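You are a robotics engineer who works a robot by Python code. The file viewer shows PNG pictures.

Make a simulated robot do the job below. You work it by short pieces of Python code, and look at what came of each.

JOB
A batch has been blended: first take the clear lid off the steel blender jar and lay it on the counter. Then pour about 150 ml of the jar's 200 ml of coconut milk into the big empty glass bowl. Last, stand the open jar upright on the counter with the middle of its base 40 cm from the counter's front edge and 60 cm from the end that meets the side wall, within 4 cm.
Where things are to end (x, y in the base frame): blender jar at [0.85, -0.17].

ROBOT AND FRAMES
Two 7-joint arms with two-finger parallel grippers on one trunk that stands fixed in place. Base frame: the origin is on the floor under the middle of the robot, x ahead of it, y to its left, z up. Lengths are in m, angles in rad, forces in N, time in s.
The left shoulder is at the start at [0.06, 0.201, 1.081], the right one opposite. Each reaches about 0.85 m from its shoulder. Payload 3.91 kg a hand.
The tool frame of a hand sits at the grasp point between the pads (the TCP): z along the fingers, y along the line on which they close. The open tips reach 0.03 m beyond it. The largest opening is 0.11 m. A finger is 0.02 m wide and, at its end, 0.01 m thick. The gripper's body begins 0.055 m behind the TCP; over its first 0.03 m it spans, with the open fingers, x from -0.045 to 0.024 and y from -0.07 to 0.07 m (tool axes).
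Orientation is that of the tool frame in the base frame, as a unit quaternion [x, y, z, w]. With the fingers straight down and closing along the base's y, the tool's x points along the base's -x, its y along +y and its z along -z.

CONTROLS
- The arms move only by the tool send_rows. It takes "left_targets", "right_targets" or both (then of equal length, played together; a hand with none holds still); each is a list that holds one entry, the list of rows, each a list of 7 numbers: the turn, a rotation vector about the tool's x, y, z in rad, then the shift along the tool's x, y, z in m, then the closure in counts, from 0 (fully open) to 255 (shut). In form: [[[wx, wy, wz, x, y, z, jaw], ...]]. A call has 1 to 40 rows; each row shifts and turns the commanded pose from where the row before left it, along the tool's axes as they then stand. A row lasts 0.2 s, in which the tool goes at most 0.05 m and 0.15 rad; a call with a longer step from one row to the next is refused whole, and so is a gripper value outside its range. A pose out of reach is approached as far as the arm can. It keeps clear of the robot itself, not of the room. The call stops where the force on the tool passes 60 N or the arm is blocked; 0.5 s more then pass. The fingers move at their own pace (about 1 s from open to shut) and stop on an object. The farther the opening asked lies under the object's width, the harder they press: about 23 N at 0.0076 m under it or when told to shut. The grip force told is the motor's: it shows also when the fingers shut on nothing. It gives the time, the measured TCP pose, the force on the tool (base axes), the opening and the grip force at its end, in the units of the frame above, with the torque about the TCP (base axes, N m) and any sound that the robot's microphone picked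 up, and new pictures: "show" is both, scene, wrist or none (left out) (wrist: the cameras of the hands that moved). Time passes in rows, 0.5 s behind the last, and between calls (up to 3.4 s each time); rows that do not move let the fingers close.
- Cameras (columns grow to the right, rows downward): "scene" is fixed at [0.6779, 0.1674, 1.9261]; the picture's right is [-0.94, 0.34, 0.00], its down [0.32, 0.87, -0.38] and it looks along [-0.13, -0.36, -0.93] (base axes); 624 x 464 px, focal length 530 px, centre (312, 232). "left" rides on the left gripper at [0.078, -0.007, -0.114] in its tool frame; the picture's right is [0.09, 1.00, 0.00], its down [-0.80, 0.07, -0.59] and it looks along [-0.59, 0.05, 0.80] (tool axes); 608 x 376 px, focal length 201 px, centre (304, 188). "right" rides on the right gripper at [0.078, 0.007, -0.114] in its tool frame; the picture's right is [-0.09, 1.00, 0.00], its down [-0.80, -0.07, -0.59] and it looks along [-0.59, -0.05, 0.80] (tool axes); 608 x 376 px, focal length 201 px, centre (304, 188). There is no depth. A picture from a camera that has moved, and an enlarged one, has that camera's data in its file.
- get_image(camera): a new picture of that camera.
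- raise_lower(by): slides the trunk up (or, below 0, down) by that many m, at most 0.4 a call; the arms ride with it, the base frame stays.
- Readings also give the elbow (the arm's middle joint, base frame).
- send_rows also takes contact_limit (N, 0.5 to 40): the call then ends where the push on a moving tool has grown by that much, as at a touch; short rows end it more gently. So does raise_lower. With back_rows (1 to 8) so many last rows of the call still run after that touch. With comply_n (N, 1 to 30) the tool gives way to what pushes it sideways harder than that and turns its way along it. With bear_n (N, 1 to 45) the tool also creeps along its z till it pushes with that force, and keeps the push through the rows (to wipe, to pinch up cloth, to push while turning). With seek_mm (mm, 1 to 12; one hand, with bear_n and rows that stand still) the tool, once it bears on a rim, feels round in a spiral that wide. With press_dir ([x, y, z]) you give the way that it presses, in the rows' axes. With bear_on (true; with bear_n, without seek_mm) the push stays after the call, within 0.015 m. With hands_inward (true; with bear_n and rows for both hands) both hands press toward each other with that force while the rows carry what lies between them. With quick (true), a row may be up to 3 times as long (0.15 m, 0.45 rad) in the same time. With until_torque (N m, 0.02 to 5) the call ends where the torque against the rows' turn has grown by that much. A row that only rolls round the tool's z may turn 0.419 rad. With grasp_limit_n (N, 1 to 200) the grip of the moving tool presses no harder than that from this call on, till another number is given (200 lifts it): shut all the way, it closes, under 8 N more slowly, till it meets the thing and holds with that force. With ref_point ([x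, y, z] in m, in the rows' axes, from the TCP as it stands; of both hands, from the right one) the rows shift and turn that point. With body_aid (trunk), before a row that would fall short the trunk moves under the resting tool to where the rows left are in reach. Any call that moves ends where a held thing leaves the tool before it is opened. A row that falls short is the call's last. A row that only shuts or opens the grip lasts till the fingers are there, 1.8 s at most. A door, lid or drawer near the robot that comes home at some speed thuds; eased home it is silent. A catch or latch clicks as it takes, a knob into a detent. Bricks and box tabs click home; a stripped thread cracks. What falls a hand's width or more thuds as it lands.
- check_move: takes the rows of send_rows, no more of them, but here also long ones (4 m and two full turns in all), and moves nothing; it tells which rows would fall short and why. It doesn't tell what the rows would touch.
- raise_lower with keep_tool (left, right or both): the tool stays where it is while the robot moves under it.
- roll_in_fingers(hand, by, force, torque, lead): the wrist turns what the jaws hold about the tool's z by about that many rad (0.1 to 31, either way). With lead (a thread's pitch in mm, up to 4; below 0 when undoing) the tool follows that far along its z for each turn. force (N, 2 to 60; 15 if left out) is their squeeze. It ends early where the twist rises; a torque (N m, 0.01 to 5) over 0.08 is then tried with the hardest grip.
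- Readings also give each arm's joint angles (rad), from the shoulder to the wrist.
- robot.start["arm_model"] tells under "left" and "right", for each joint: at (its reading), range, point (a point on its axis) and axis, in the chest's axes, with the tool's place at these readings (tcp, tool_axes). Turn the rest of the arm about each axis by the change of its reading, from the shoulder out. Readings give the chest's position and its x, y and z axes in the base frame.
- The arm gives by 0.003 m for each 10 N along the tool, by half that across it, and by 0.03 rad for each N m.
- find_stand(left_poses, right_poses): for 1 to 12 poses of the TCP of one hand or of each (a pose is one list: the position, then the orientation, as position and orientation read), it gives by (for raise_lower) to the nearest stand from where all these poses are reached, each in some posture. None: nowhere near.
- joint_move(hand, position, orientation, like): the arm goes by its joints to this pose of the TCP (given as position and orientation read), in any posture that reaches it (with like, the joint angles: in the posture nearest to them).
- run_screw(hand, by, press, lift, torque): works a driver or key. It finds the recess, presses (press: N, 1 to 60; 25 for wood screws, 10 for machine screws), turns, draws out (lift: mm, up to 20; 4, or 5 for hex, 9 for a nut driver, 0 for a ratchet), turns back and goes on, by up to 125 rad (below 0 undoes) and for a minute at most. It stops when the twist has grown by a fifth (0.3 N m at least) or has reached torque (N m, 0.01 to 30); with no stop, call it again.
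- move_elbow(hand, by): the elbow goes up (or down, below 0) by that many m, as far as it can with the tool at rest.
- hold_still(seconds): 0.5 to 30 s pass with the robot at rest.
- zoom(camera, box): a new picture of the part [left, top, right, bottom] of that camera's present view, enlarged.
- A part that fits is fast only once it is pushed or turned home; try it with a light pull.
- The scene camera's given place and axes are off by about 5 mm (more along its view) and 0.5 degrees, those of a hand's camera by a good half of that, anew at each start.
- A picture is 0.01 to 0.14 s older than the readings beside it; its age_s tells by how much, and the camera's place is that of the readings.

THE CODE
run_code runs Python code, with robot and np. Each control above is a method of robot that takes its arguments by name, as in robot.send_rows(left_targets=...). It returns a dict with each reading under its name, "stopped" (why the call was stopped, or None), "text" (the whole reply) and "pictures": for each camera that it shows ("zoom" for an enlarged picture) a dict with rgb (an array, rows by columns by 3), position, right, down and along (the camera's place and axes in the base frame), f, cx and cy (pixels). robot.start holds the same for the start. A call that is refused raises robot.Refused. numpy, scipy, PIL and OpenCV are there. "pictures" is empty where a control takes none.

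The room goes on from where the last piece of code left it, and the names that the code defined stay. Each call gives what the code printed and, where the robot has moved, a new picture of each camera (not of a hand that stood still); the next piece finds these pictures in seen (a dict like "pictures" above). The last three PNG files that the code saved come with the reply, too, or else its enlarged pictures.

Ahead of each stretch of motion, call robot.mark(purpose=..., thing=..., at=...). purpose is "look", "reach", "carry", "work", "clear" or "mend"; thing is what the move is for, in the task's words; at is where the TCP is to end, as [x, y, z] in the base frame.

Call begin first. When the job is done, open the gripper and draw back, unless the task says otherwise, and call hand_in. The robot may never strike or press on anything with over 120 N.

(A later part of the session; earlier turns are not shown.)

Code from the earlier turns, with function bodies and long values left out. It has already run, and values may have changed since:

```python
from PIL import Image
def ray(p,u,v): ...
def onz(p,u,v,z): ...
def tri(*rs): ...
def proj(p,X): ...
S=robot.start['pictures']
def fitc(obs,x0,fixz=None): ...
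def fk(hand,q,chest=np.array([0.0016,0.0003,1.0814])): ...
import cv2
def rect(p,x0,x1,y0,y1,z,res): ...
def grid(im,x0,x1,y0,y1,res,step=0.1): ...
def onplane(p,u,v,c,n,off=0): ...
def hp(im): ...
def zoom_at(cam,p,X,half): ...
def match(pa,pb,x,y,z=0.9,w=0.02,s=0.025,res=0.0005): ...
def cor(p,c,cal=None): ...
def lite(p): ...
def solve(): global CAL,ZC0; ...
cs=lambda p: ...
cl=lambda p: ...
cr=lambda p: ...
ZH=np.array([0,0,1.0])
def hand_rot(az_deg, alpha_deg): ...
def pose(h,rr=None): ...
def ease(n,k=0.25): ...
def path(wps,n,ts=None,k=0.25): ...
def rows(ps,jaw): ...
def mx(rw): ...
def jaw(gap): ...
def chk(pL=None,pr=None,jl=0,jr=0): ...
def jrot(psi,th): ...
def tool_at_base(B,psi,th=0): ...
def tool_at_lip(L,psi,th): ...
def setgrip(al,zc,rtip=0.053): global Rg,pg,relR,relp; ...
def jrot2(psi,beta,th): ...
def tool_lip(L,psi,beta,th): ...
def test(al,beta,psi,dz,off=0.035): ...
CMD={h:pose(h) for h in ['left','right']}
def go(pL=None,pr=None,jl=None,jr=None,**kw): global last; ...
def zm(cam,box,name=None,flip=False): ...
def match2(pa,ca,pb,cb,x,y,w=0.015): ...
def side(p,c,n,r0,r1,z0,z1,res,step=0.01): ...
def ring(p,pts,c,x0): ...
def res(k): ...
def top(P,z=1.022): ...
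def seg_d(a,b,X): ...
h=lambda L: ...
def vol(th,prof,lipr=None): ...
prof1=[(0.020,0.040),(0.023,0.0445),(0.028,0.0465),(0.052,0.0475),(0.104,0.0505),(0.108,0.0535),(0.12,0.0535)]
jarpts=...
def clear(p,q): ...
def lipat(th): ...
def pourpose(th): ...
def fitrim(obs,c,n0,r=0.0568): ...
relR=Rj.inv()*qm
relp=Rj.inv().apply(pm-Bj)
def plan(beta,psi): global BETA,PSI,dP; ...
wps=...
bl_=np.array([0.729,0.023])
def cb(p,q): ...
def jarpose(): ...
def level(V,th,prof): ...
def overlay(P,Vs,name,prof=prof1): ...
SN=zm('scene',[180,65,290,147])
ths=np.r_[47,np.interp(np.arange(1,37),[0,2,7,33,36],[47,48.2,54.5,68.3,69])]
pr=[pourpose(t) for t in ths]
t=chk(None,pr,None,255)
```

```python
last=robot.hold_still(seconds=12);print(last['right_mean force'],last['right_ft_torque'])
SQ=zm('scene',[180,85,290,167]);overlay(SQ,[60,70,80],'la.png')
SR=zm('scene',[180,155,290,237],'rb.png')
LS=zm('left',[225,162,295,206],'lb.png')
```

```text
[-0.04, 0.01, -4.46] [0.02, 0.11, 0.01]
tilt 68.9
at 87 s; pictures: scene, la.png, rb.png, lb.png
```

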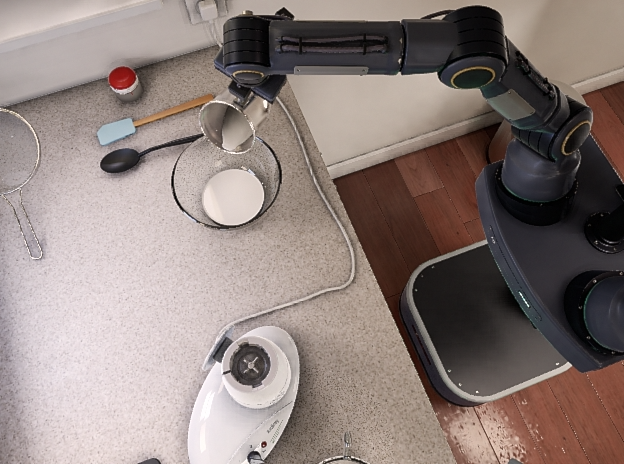

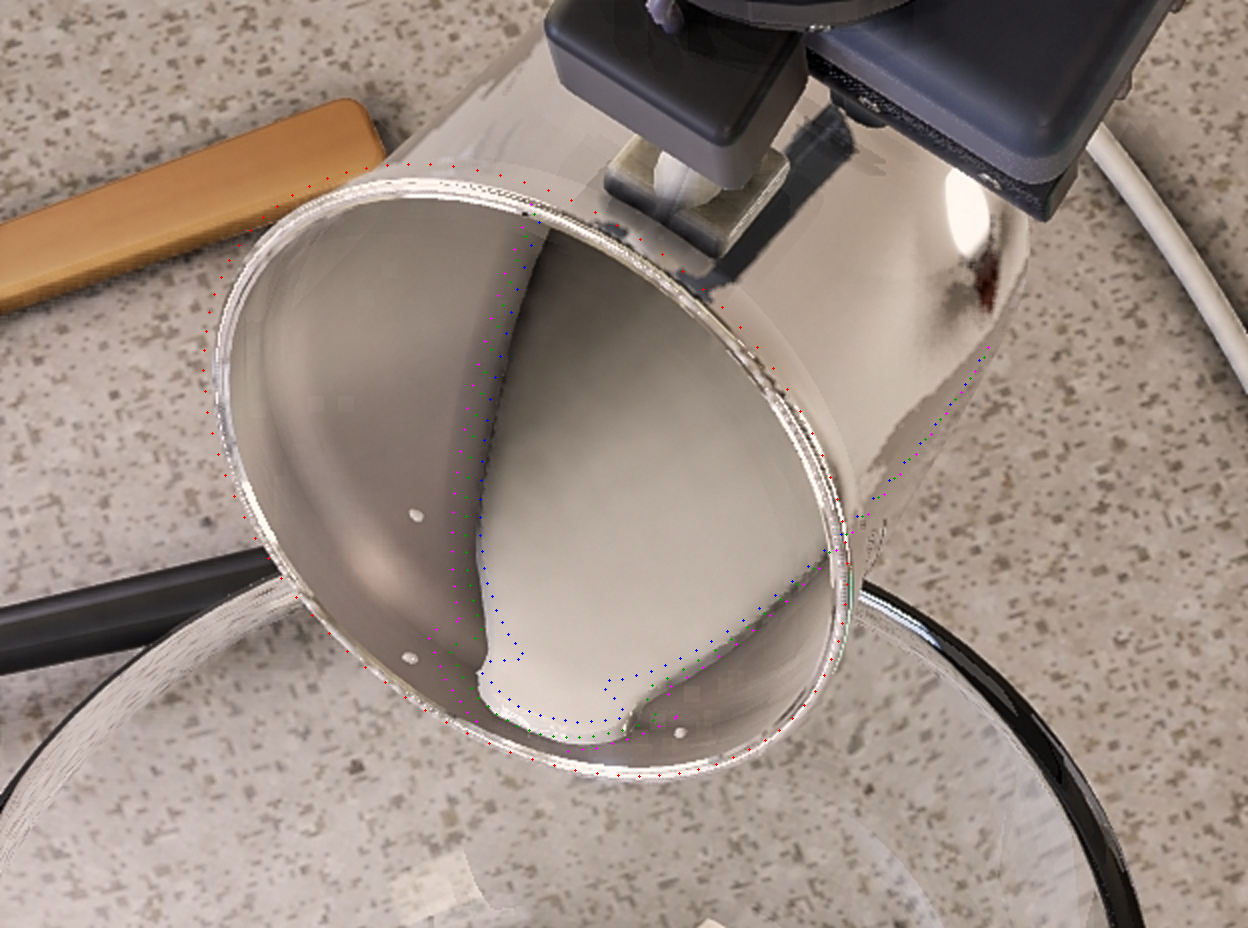

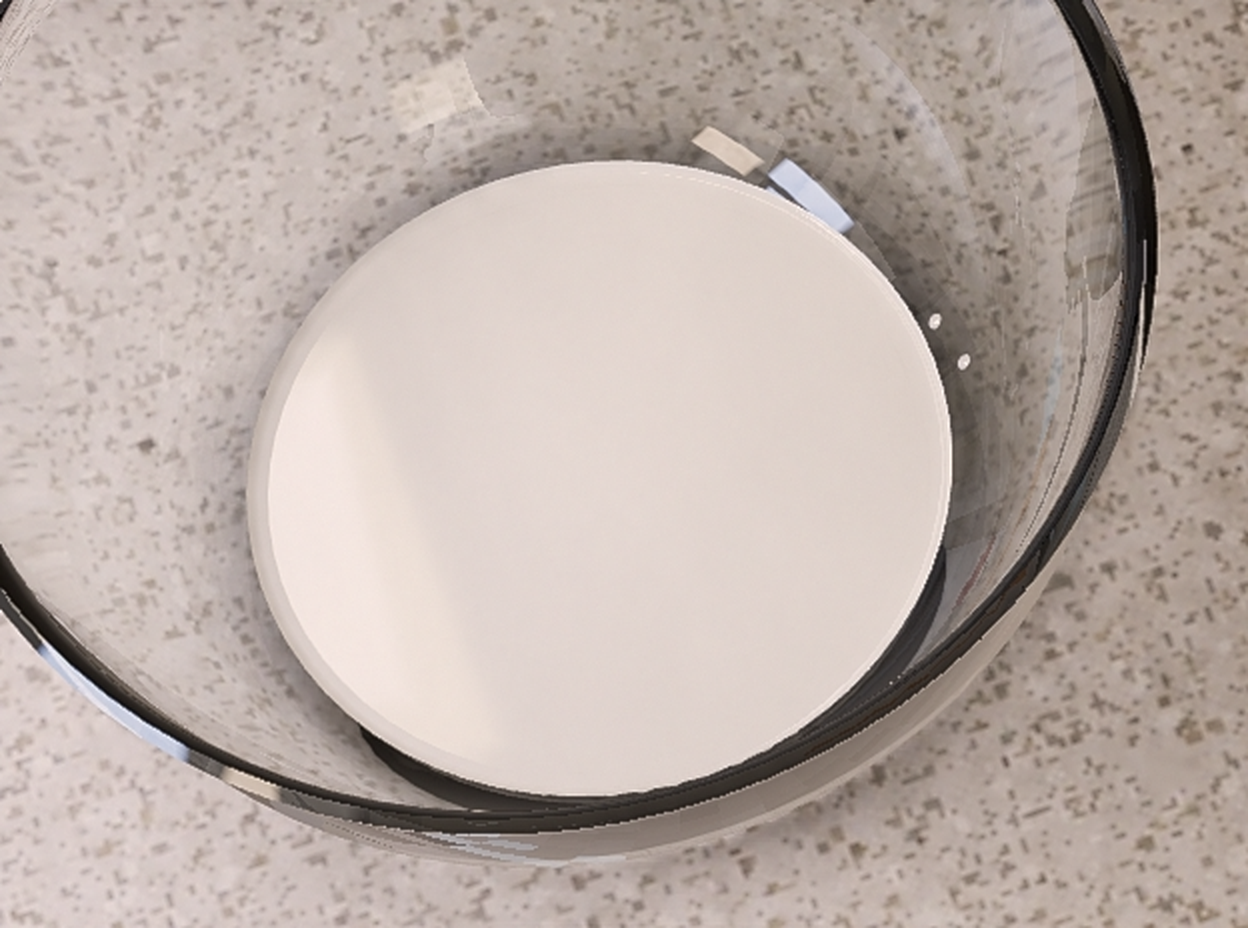

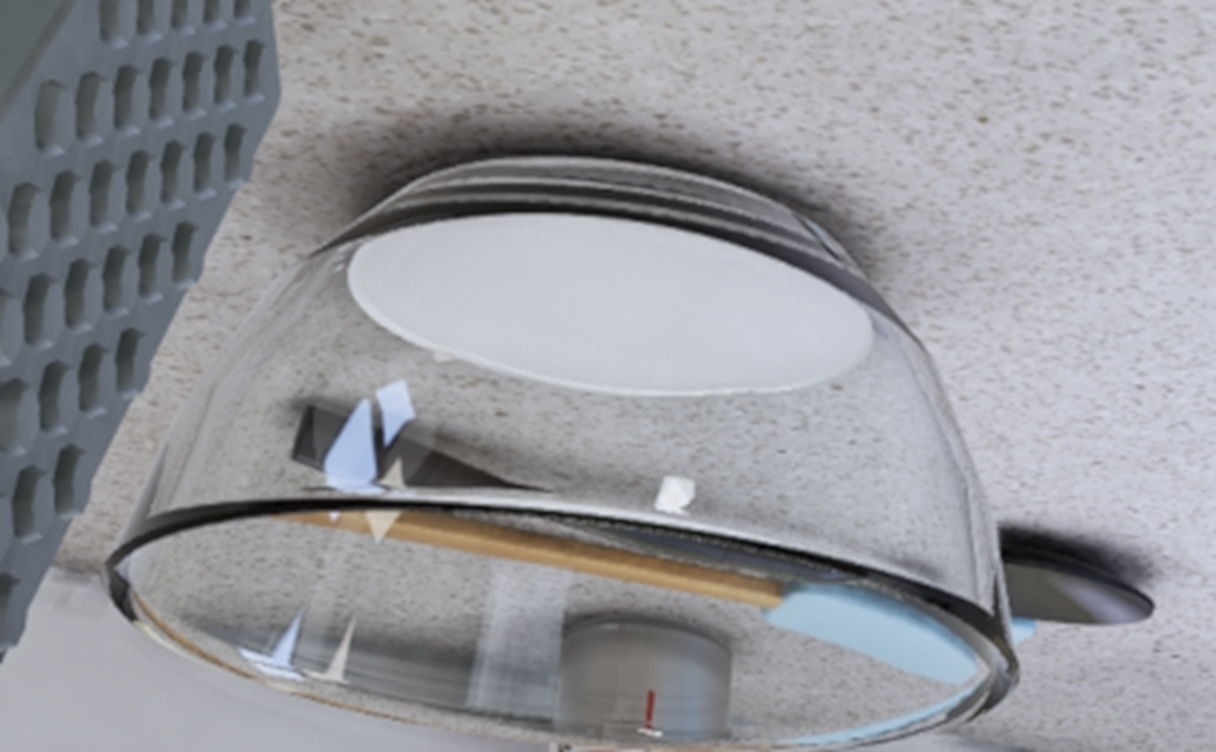

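```python
pr=[CMD['right']]+[pourpose(t) for t in np.linspace(69,71.8,7)[1:]]
robot.mark(purpose='work',thing='coconut milk into the glass bowl',at=pr[-1][0].tolist())
go(None,pr,None,255)
last=robot.hold_still(seconds=2);print(last['right_mean force'],last['right_ft_torque'])
last=robot.hold_still(seconds=12);print(last['right_mean force'],last['right_ft_torque'])
ST=zm('scene',[180,85,290,167]);overlay(ST,[40,50,60],'la.png')
SU=zm('scene',[180,155,290,237],'rb.png')
```

```text
right err [-0.      0.      0.0026] [ 0.009 -0.002  0.001]
time: 88.9
left_position: [0.4791, 0.3285, 1.1698]
left_orientation: [0.491, 0.818, -0.153, 0.257]
left_force: [-0.2, 0.1, 0.4]
left_ft_torque: [-0.01, 0.0, 0.01]
left_finger_gap: 0.1096
left_finger_force: 0.0
left_joint angles: [0.4, 0.213, 0.079, 1.389, 0.262, 1.342, -1.492]
left_elbow: [0.1259, 0.3399, 1.3798]
right_position: [0.5733, -0.4238, 1.1569]
right_orientation: [-0.324, 0.917, -0.2, -0.12]
right_force: [1.0, 0.7, -4.6]
right_ft_torque: [0.0, 0.11, 0.0]
right_finger_gap: 0.0136
right_finger_force: 22.9
right_joint angles: [-0.218, 0.784, -0.757, 0.757, -0.29, 1.567, -1.012]
right_elbow: [0.2961, -0.2371, 1.3251]
right joints allow a turn about the tool's z of: [4.363, -2.094]
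trunk travel left (down, up): [-0.525, 0.065]
chest position: [0.0029, -0.0003, 1.0812]
chest axes: [[1.0, 0.0, -0.0024], [0.0, 1.0, -0.0001], [0.0024, 0.0001, 1.0]]
[0.1, 0.02, -4.26] [0.03, 0.08, 0.02]
[0.03, 0.03, -4.37] [0.02, 0.06, -0.02]
tilt 71.4
at 103 s; pictures: scene, right, la.png, rb.png
```

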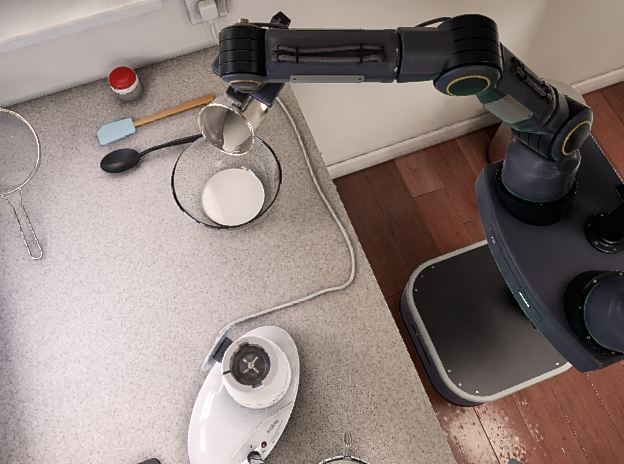

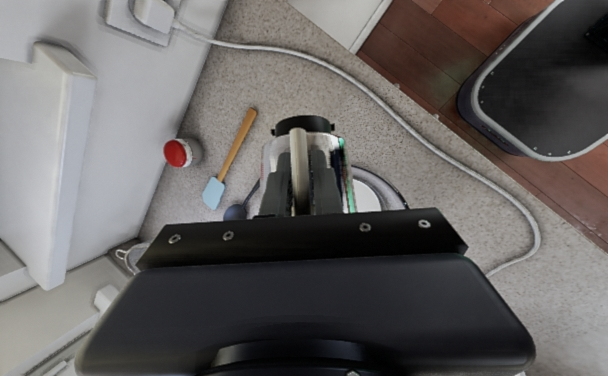

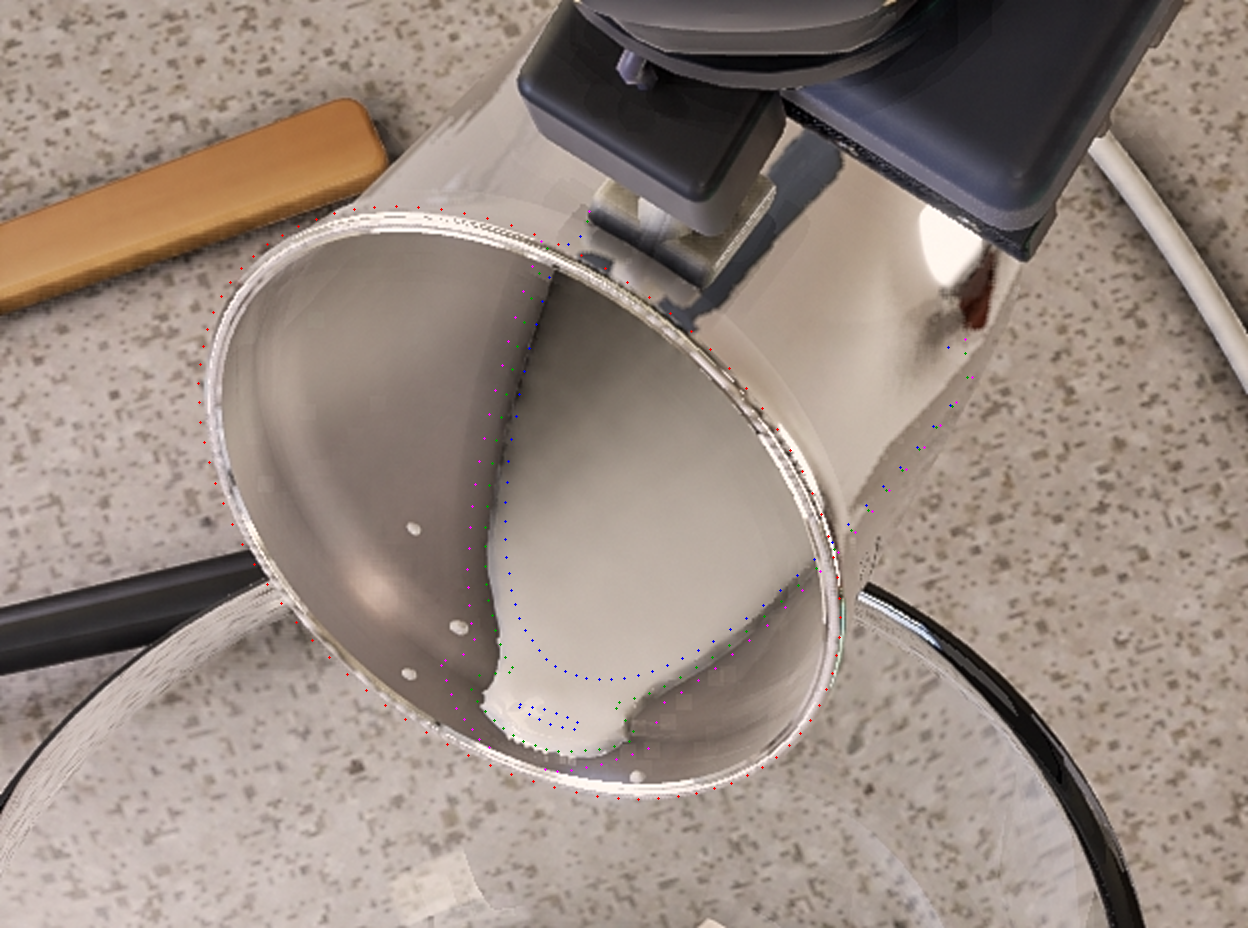

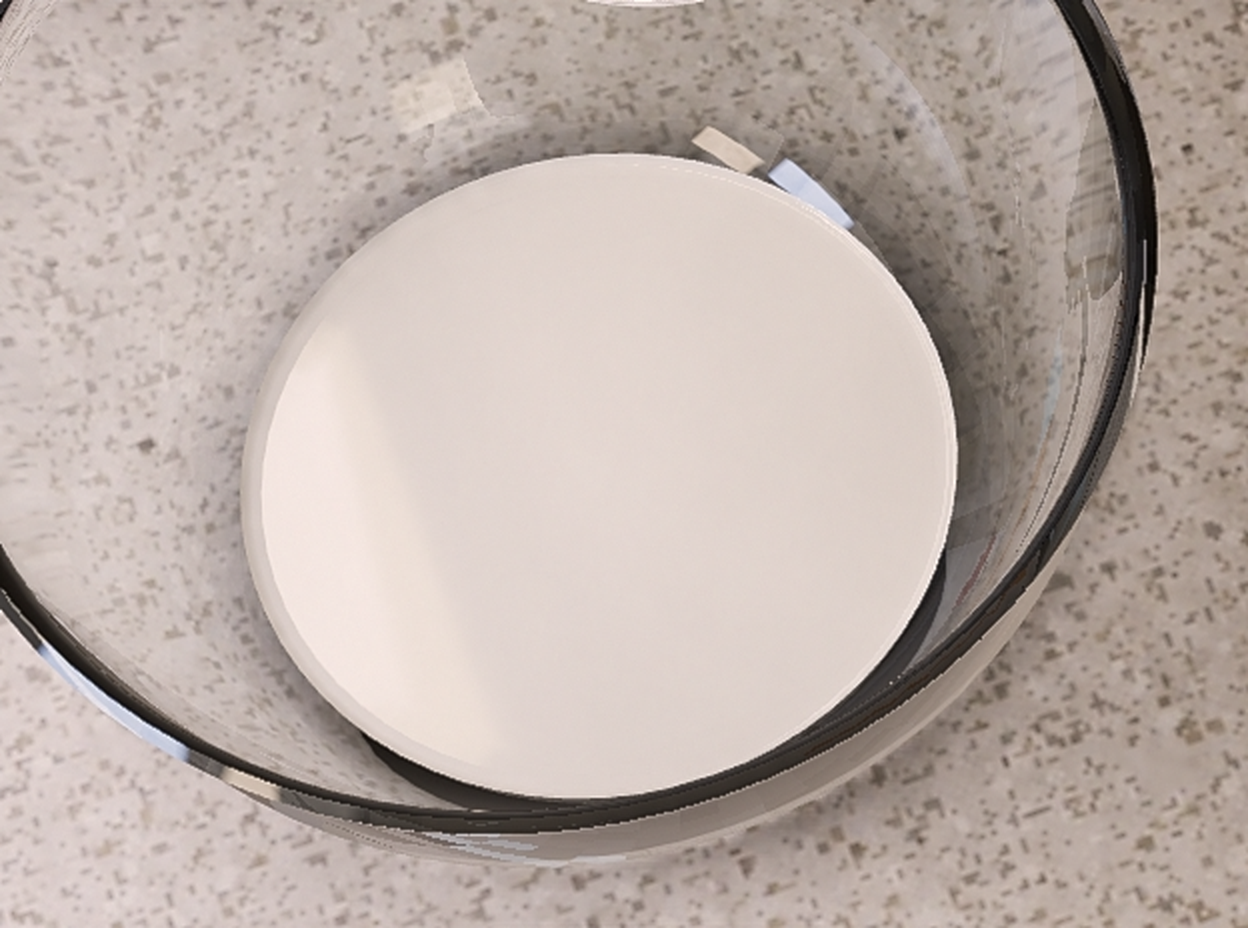

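```python
handpts=np.array([[x,y,z] for x in (-0.045,-0.01,0.024) for y in np.linspace(-0.07,0.07,8) for z in (-0.055,-0.07,-0.085,-0.11)]+[[x,y,z] for x in (0.05,0.08,0.105) for y in(-0.03,0,0.03) for z in(-0.095,-0.12,-0.14)])
def cb2(p,q):
    Rj=q*relR.inv();X=np.vstack([p-Rj.apply(relp)+Rj.apply(jarpts),p+q.apply(handpts)]);X=X[X[:,2]<1.11]
    return (np.linalg.norm(X[:,:2]-bl_,axis=1).min()-0.058).round(3)
GOAL=np.array([0.851,-0.17,0.90]);PS=-11
wps=[CMD['right'],pourpose(58),pourpose(42),tool_at_base([0.635,-0.385,1.045],22,22),tool_at_base([0.73,-0.28,1.045],6,6),tool_at_base([0.828,-0.187,1.02],-8,0),tool_at_base(GOAL+[0,0,0.06],PS,0),tool_at_base(GOAL+[0,0,0.014],PS,0)]
pr=path(wps,36,k=0.2)
print(mx(rows(pr,255)));print([float(clear(*x)[0]) for x in pr]);print([float(cb2(*x)) for x in pr[18:]])
fin=tool_at_base(GOAL,PS,0);print(fin[0],clear(*fin),cb2(*fin))
print(chk(None,pr+[fin],None,255))
```

```text
(np.float64(0.074), np.float64(0.0273))
[0.028, 0.028, 0.027, 0.027, 0.027, 0.027, 0.028, 0.028, 0.029, 0.031, 0.033, 0.034, 0.03, 0.032, 0.04, 0.048, 0.058, 0.07, 0.083, 0.067, 0.049, 0.041, 0.042, 0.041, 0.041, 0.049, 0.064, 0.077, 0.085, 0.09, 0.072, 0.058, 0.047, 0.041, 0.038, 0.037, 0.037]
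[0.267, 0.249, 0.228, 0.208, 0.191, 0.174, 0.158, 0.144, 0.132, 0.125, 0.063, 0.049, 0.04, 0.037, 0.037, 0.037, 0.037, 0.037, 0.037]
[ 0.77647761 -0.15461003  0.97001598] (np.float64(0.037), np.float64(0.9)) 0.037
every row is in reach
at 103 s; pictures: scene
```

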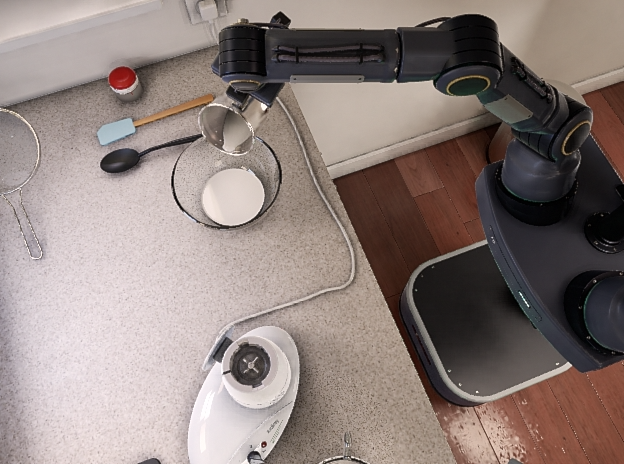

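```python
robot.mark(purpose='carry',thing='blender jar',at=fin[0].tolist())
go(None,pr,None,255)
RK=zm('right',[220,105,390,210],'rb.png')
SV=zm('scene',[70,215,250,350]);overlay(SV,[],'la.png')
```

```text
right err [0.0001 0.0005 0.0027] [ 0.003 -0.004 -0.003]
time: 111.0
left_position: [0.4803, 0.3285, 1.1691]
left_orientation: [0.491, 0.818, -0.153, 0.258]
left_force: [0.2, 1.3, 0.0]
left_ft_torque: [-0.03, 0.0, -0.05]
left_finger_gap: 0.1096
left_finger_force: 0.1
left_joint angles: [0.4, 0.211, 0.079, 1.389, 0.262, 1.344, -1.492]
left_elbow: [0.1239, 0.3381, 1.3812]
right_position: [0.7766, -0.1541, 0.9867]
right_orientation: [0.089, 0.905, -0.039, 0.415]
right_force: [0.2, 0.4, -3.9]
right_ft_torque: [0.06, 0.28, 0.01]
right_finger_gap: 0.0136
right_finger_force: 23.0
right_joint angles: [-0.531, 1.23, -0.909, 1.019, 0.386, 0.319, 0.187]
right_elbow: [0.3345, -0.089, 1.2424]
right joints allow a turn about the tool's z of: [3.142, -4.014]
trunk travel left (down, up): [-0.525, 0.065]
chest position: [0.0032, -0.0001, 1.0804]
chest axes: [[1.0, 0.0, -0.0027], [0.0, 1.0, -0.0008], [0.0027, 0.0008, 1.0]]
tilt 0.3
at 111 s; pictures: scene, right, rb.png, la.png
```

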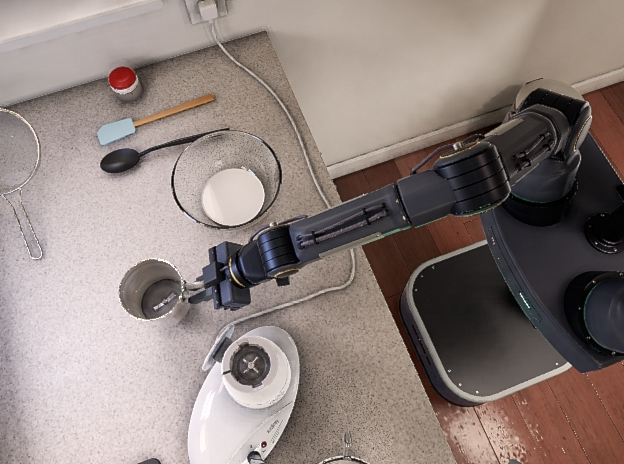

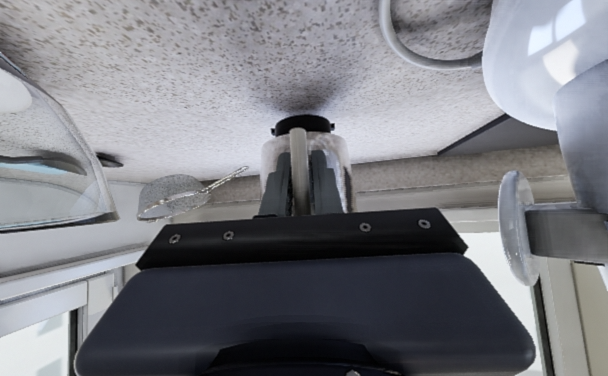

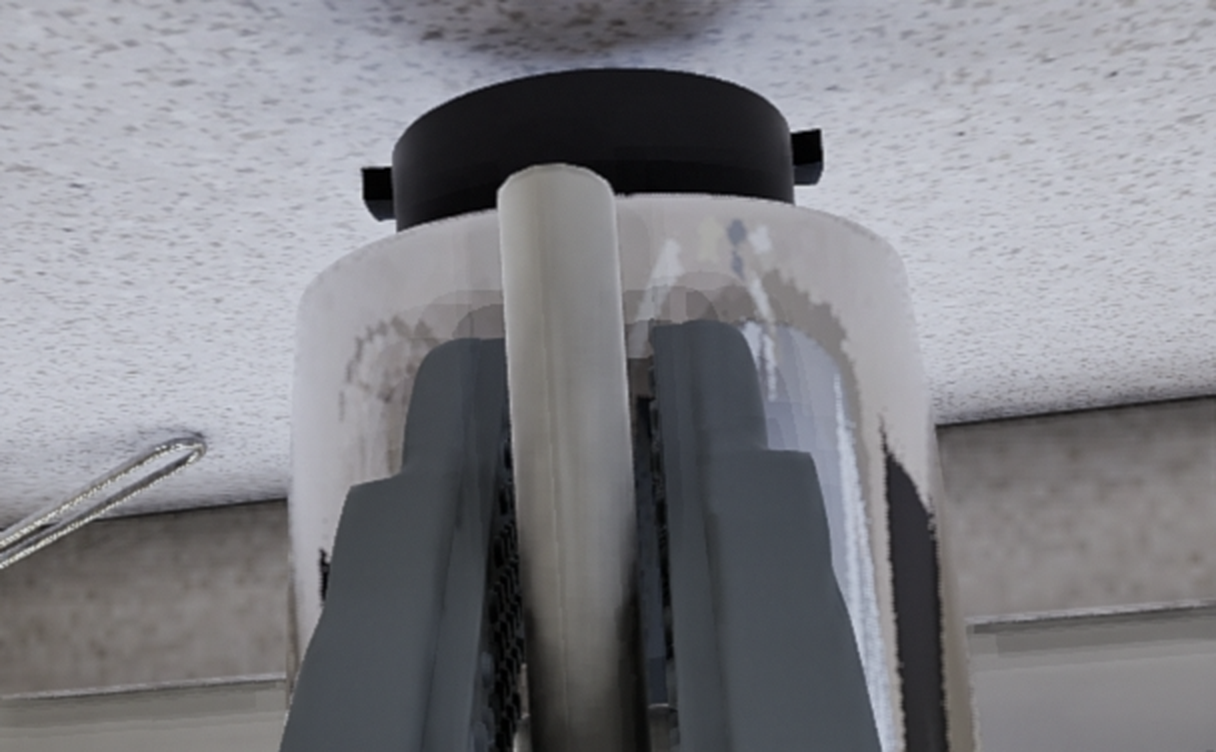

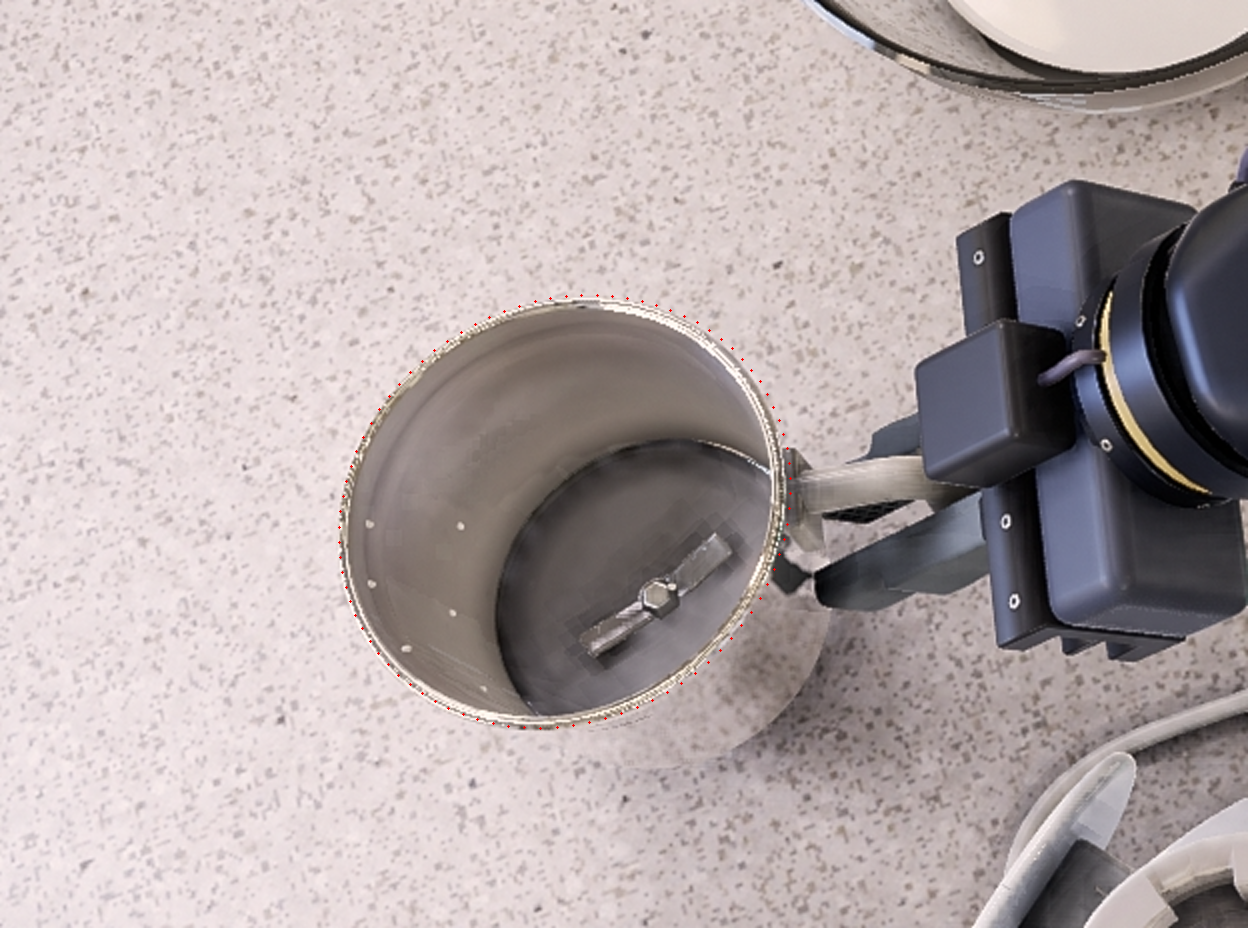

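```python
p0,q0=CMD['right']
robot.mark(purpose='carry',thing='blender jar',at=fin[0].tolist())
go(None,path([CMD['right'],(p0-ZH*0.026,q0)],10,k=0.01)[:],None,255,contact_limit=5)
last=robot.hold_still(seconds=0.6);print(last['right_mean force'],last['right_ft_torque'],jarpose()[0])
RL=zm('right',[220,105,390,210],'rb.png')
```

```text
right err [0.0004 0.0022 0.0116] [-0.004 -0.021 -0.001]
time: 113.5
left_position: [0.4804, 0.3286, 1.1691]
left_orientation: [0.491, 0.818, -0.153, 0.258]
left_force: [0.4, 0.3, 0.2]
left_ft_torque: [0.0, -0.03, -0.02]
left_finger_gap: 0.1096
left_finger_force: 0.0
left_joint angles: [0.4, 0.211, 0.079, 1.388, 0.262, 1.344, -1.492]
left_elbow: [0.1283, 0.3389, 1.382]
right_position: [0.7769, -0.1524, 0.9696]
right_orientation: [0.087, 0.901, -0.041, 0.423]
right_force: [0.6, -0.6, -1.6]
right_ft_torque: [-0.01, 0.04, -0.05]
right_finger_gap: 0.0136
right_finger_force: 23.4
right_joint angles: [-0.524, 1.262, -0.904, 1.031, 0.389, 0.267, 0.199]
right_elbow: [0.3402, -0.0849, 1.2319]
right joints allow a turn about the tool's z of: [3.316, -4.189]
trunk travel left (down, up): [-0.525, 0.065]
chest position: [0.0031, -0.0001, 1.0803]
chest axes: [[1.0, 0.0, -0.0025], [0.0, 1.0, -0.0009], [0.0025, 0.0009, 1.0]]
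stopped in row 10 (right hand): the force on the tool changed by as much as was asked; the commanded pose now lies on the row's line, as far along as the tool got
[0.76, -0.43, -1.81] [-0.02, -0.04, -0.03] [ 0.85289458 -0.1685223   0.90150386]
at 114 s; pictures: scene, right, rb.png
```

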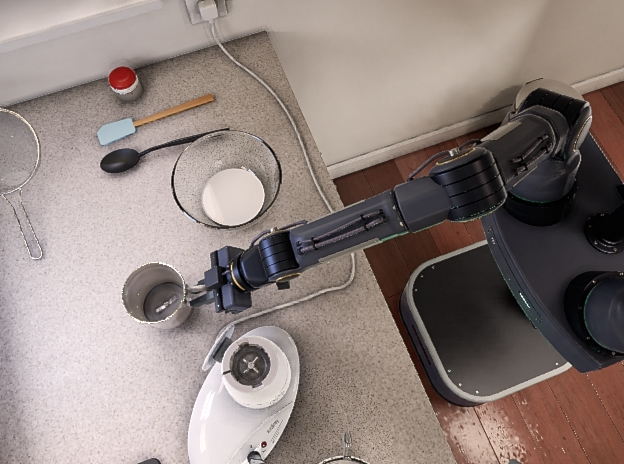

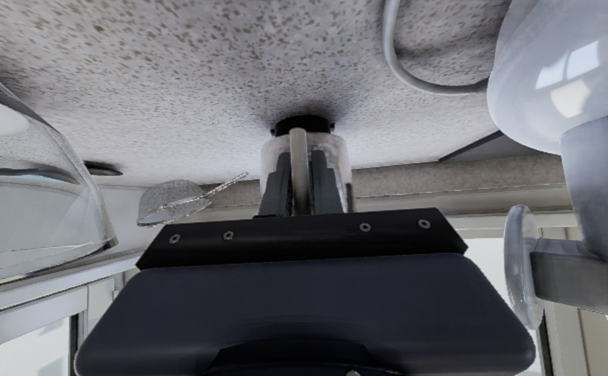

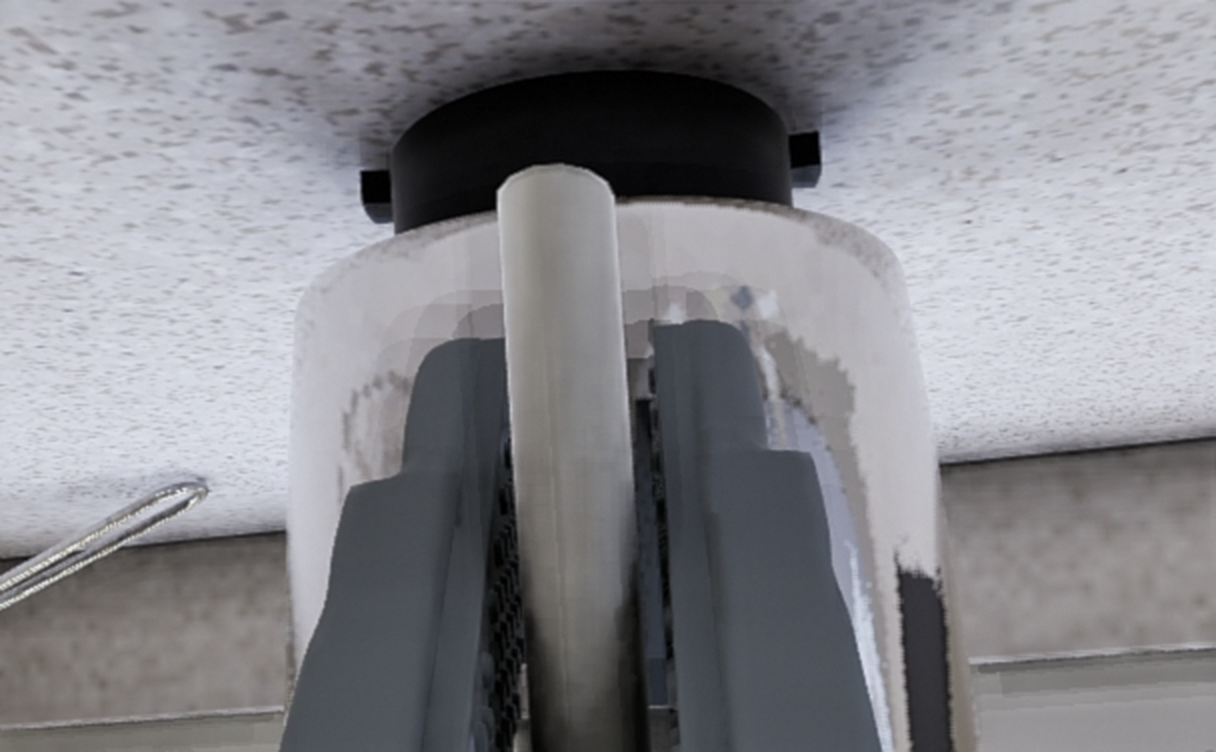

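```python
p0,q0=pose('right');CMD['right']=(p0,q0);zt=q0.apply([0,0,1])
pe=np.array([0.60,-0.15,1.16]);qe=hand_rot(175,55)
mv=path([CMD['right'],(p0-zt*0.07,q0),(pe,qe)],13,ts=[0,0.3,1],k=0.3)
pr=[CMD['right']]*4+mv[1:]
jr=np.r_[[jaw(0.05)]*8,np.linspace(jaw(0.05),0,8)]
print(min(clear(*x)[0] for x in pr),chk(None,pr,None,jr))
robot.mark(purpose='clear',thing='blender jar',at=pe.tolist())
go(None,pr,None,jr)
SW=zm('scene',[70,215,250,350],'la.png')
RM=zm('right',[200,60,420,196],'rb.png')
LT=zm('left',[270,0,470,124],'lb.png')
```

```text
0.039 every row is in reach
right err [ 0.0011 -0.0028 -0.0009] [0.003 0.005 0.006]
time: 118.2
left_position: [0.4802, 0.3285, 1.1692]
left_orientation: [0.491, 0.818, -0.153, 0.258]
left_force: [0.4, 0.4, -0.4]
left_ft_torque: [0.01, 0.03, 0.04]
left_finger_gap: 0.1096
left_finger_force: 0.0
left_joint angles: [0.4, 0.215, 0.079, 1.386, 0.262, 1.344, -1.491]
left_elbow: [0.1247, 0.3396, 1.3825]
right_position: [0.6011, -0.1528, 1.1591]
right_orientation: [0.039, 0.954, -0.011, 0.298]
right_force: [-0.1, 0.3, -0.2]
right_ft_torque: [0.02, 0.01, -0.01]
right_finger_gap: 0.1098
right_finger_force: 0.0
right_joint angles: [-0.962, 0.649, -1.051, 1.419, 0.168, 0.764, 0.073]
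right_elbow: [0.1769, -0.1329, 1.3893]
right joints allow a turn about the tool's z of: [3.491, -3.665]
trunk travel left (down, up): [-0.525, 0.065]
chest position: [0.0019, -0.0003, 1.0792]
chest axes: [[1.0, 0.0, -0.0018], [0.0, 1.0, -0.0008], [0.0018, 0.0008, 1.0]]
at 118 s; pictures: scene, right, la.png, rb.png, lb.png
```

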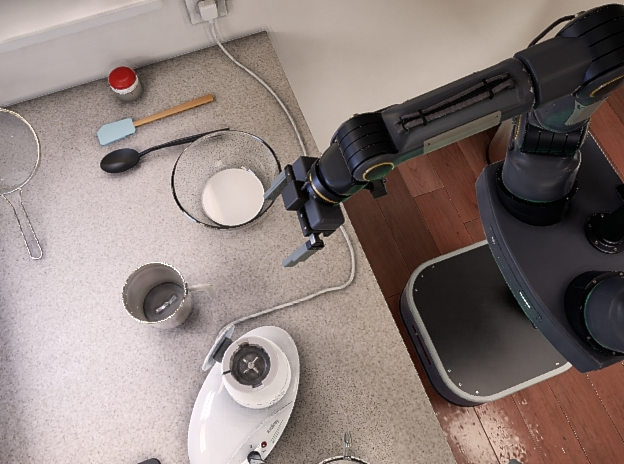

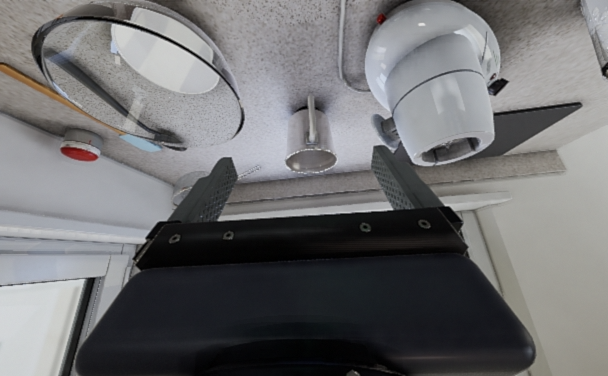

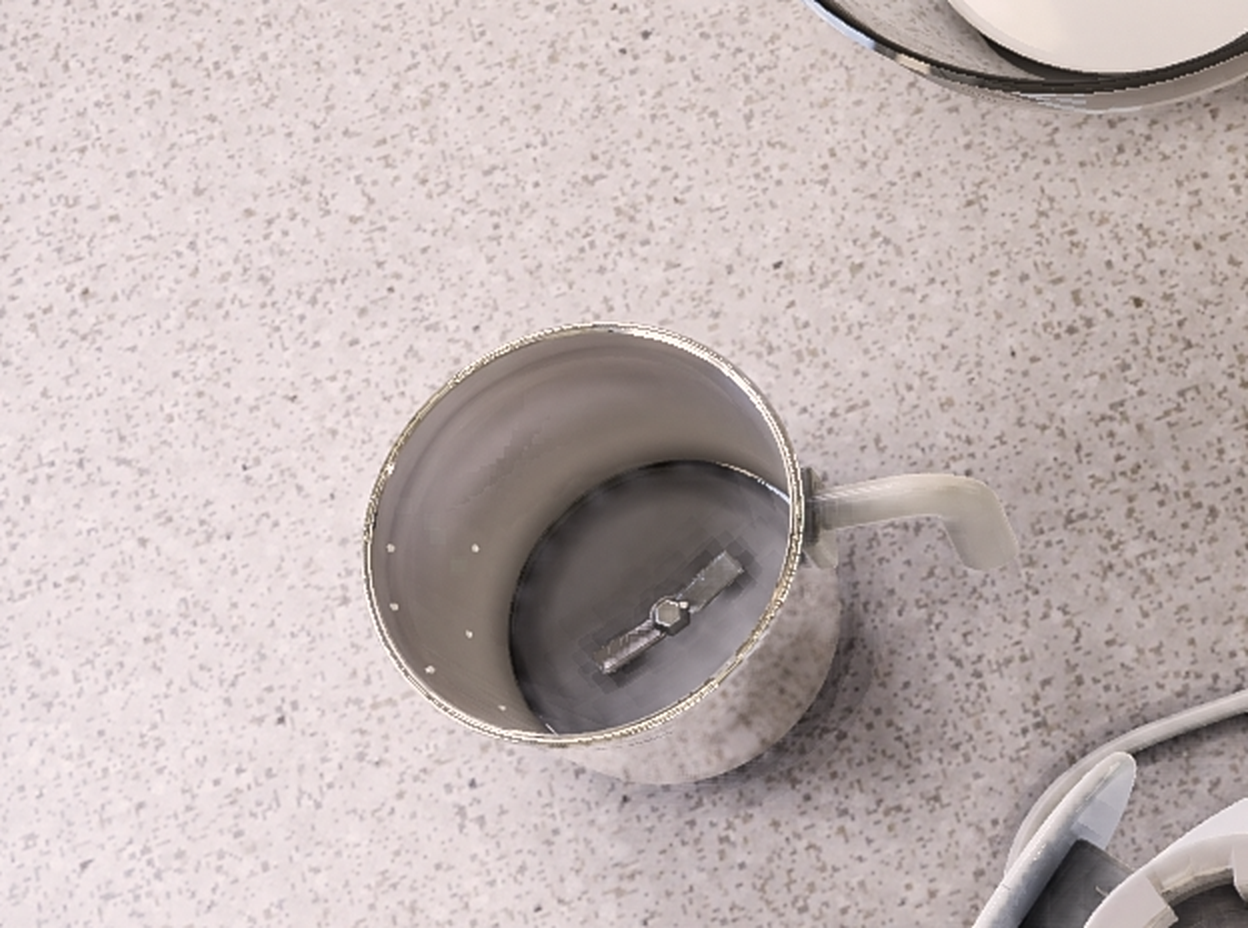

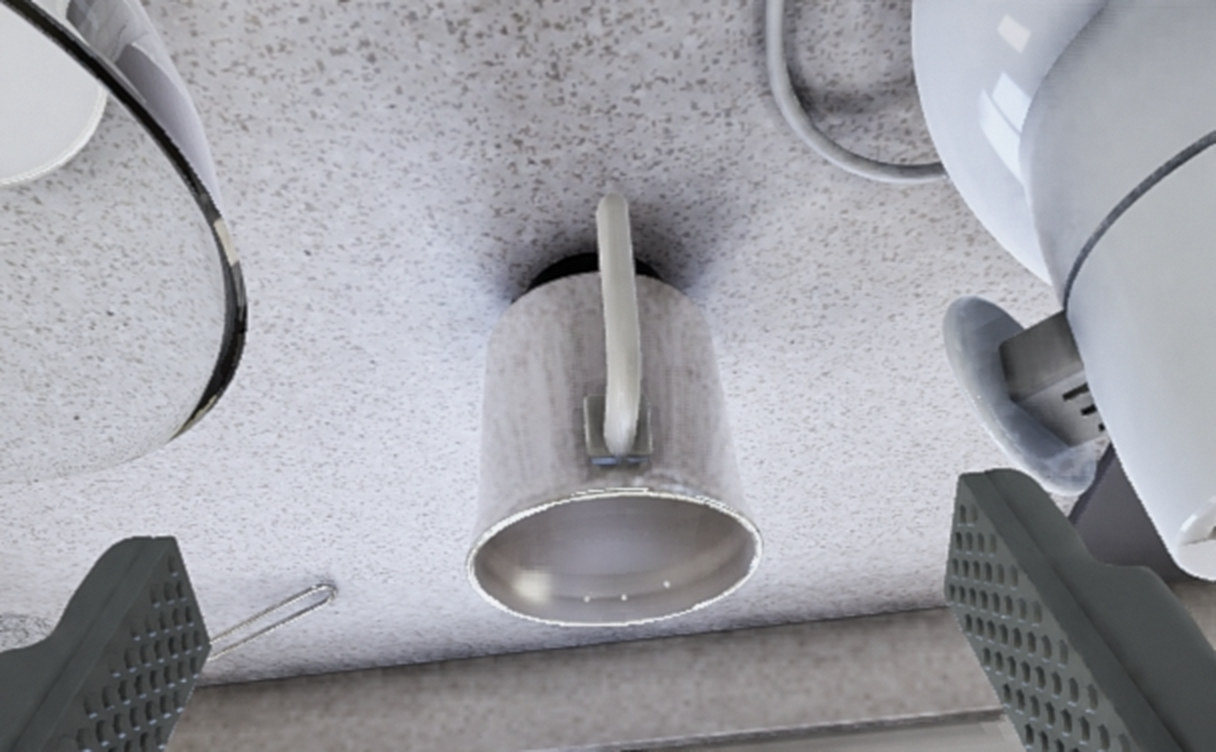

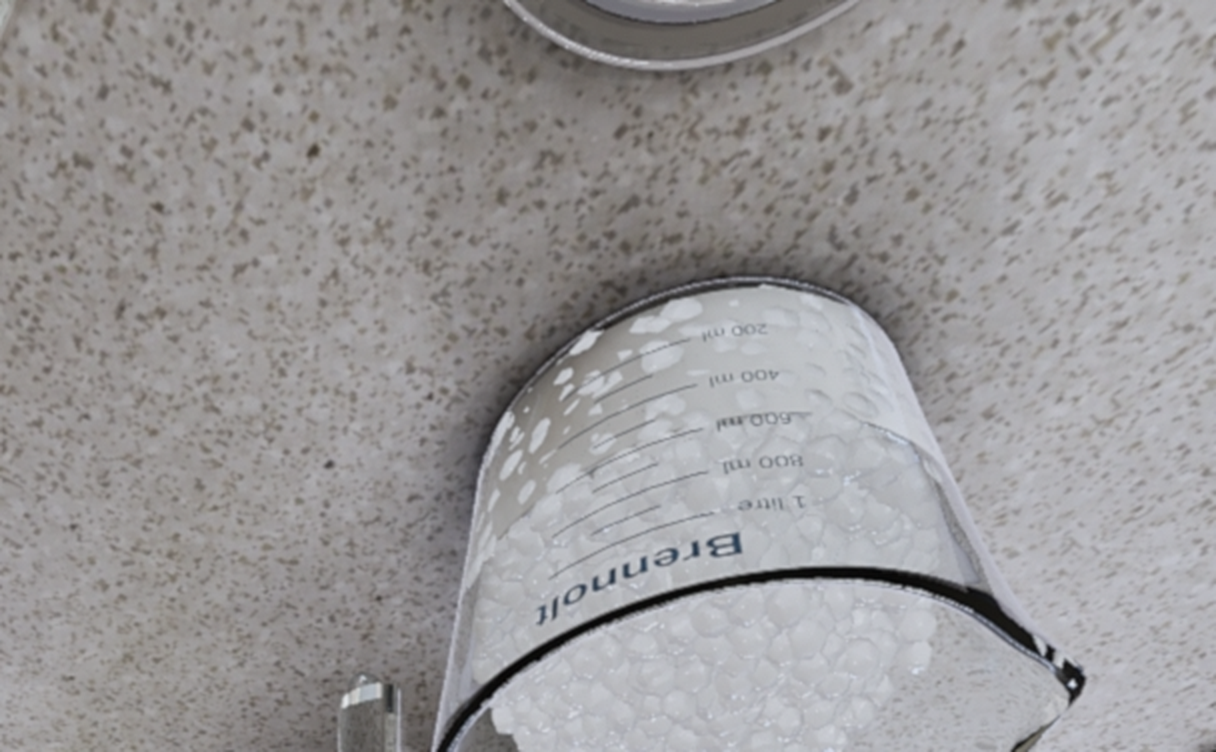

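```python
C=fitrim([(cs(SW),[(362,555),(440,385),(605,321),(745,372),(804,510),(725,680),(555,747),(420,695)]),(cr(RM),[(467,568),(520,510),(625,489),(720,503),(763,548),(710,603),(600,627),(510,612)])],[0.85,-0.17,1.02],[0.001,0.001,1])
print(C[0].round(4),C[1].round(3),C[2])
a=np.array(S['scene']['rgb']);b=np.array(robot.get_image(camera='scene')['pictures']['scene']['rgb'])
d=cv2.GaussianBlur(np.abs(a.astype(np.float32)-b),(0,0),1)
Image.fromarray(np.hstack([b,np.clip(d*4,0,255).astype(np.uint8)])).save('cmp.png')
SX=zm('scene',[130,90,370,300],'la.png')
```

```text
[ 0.8515 -0.1682  1.0187] [-0.003  0.002  1.   ] 2.471061666206553
at 118 s; pictures: cmp.png, la.png
```

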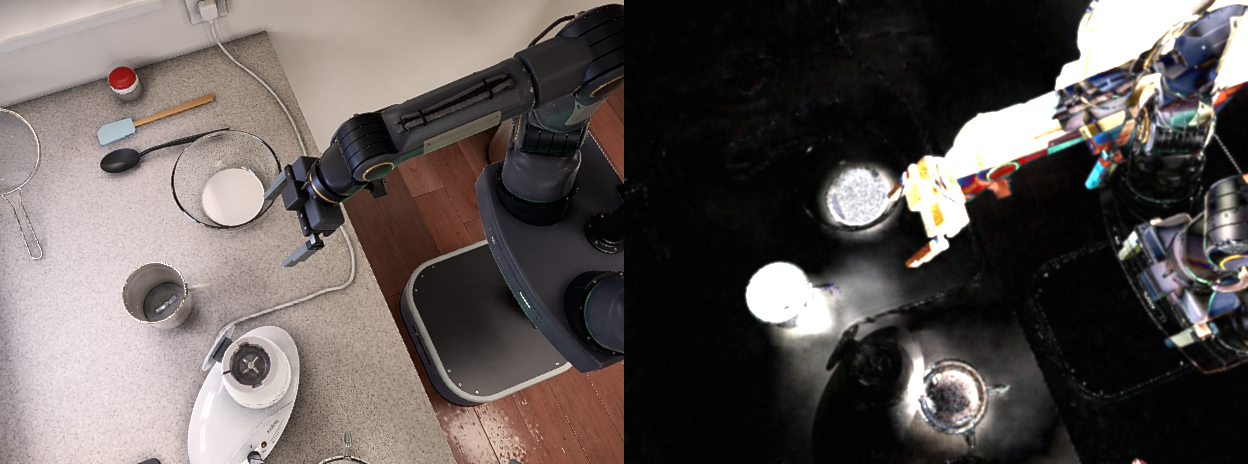

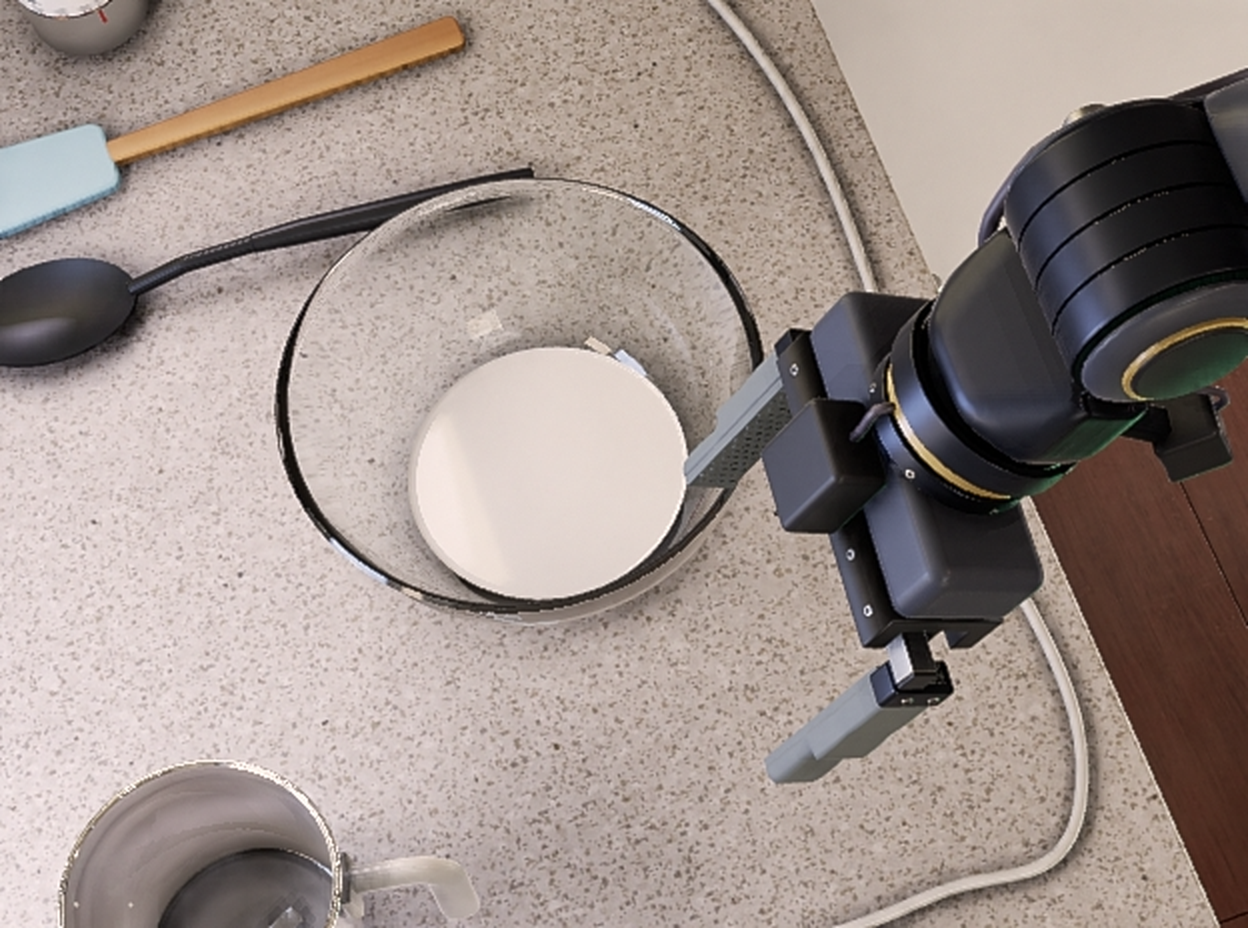

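Request:
hand_in()

```text
Handed in.
```

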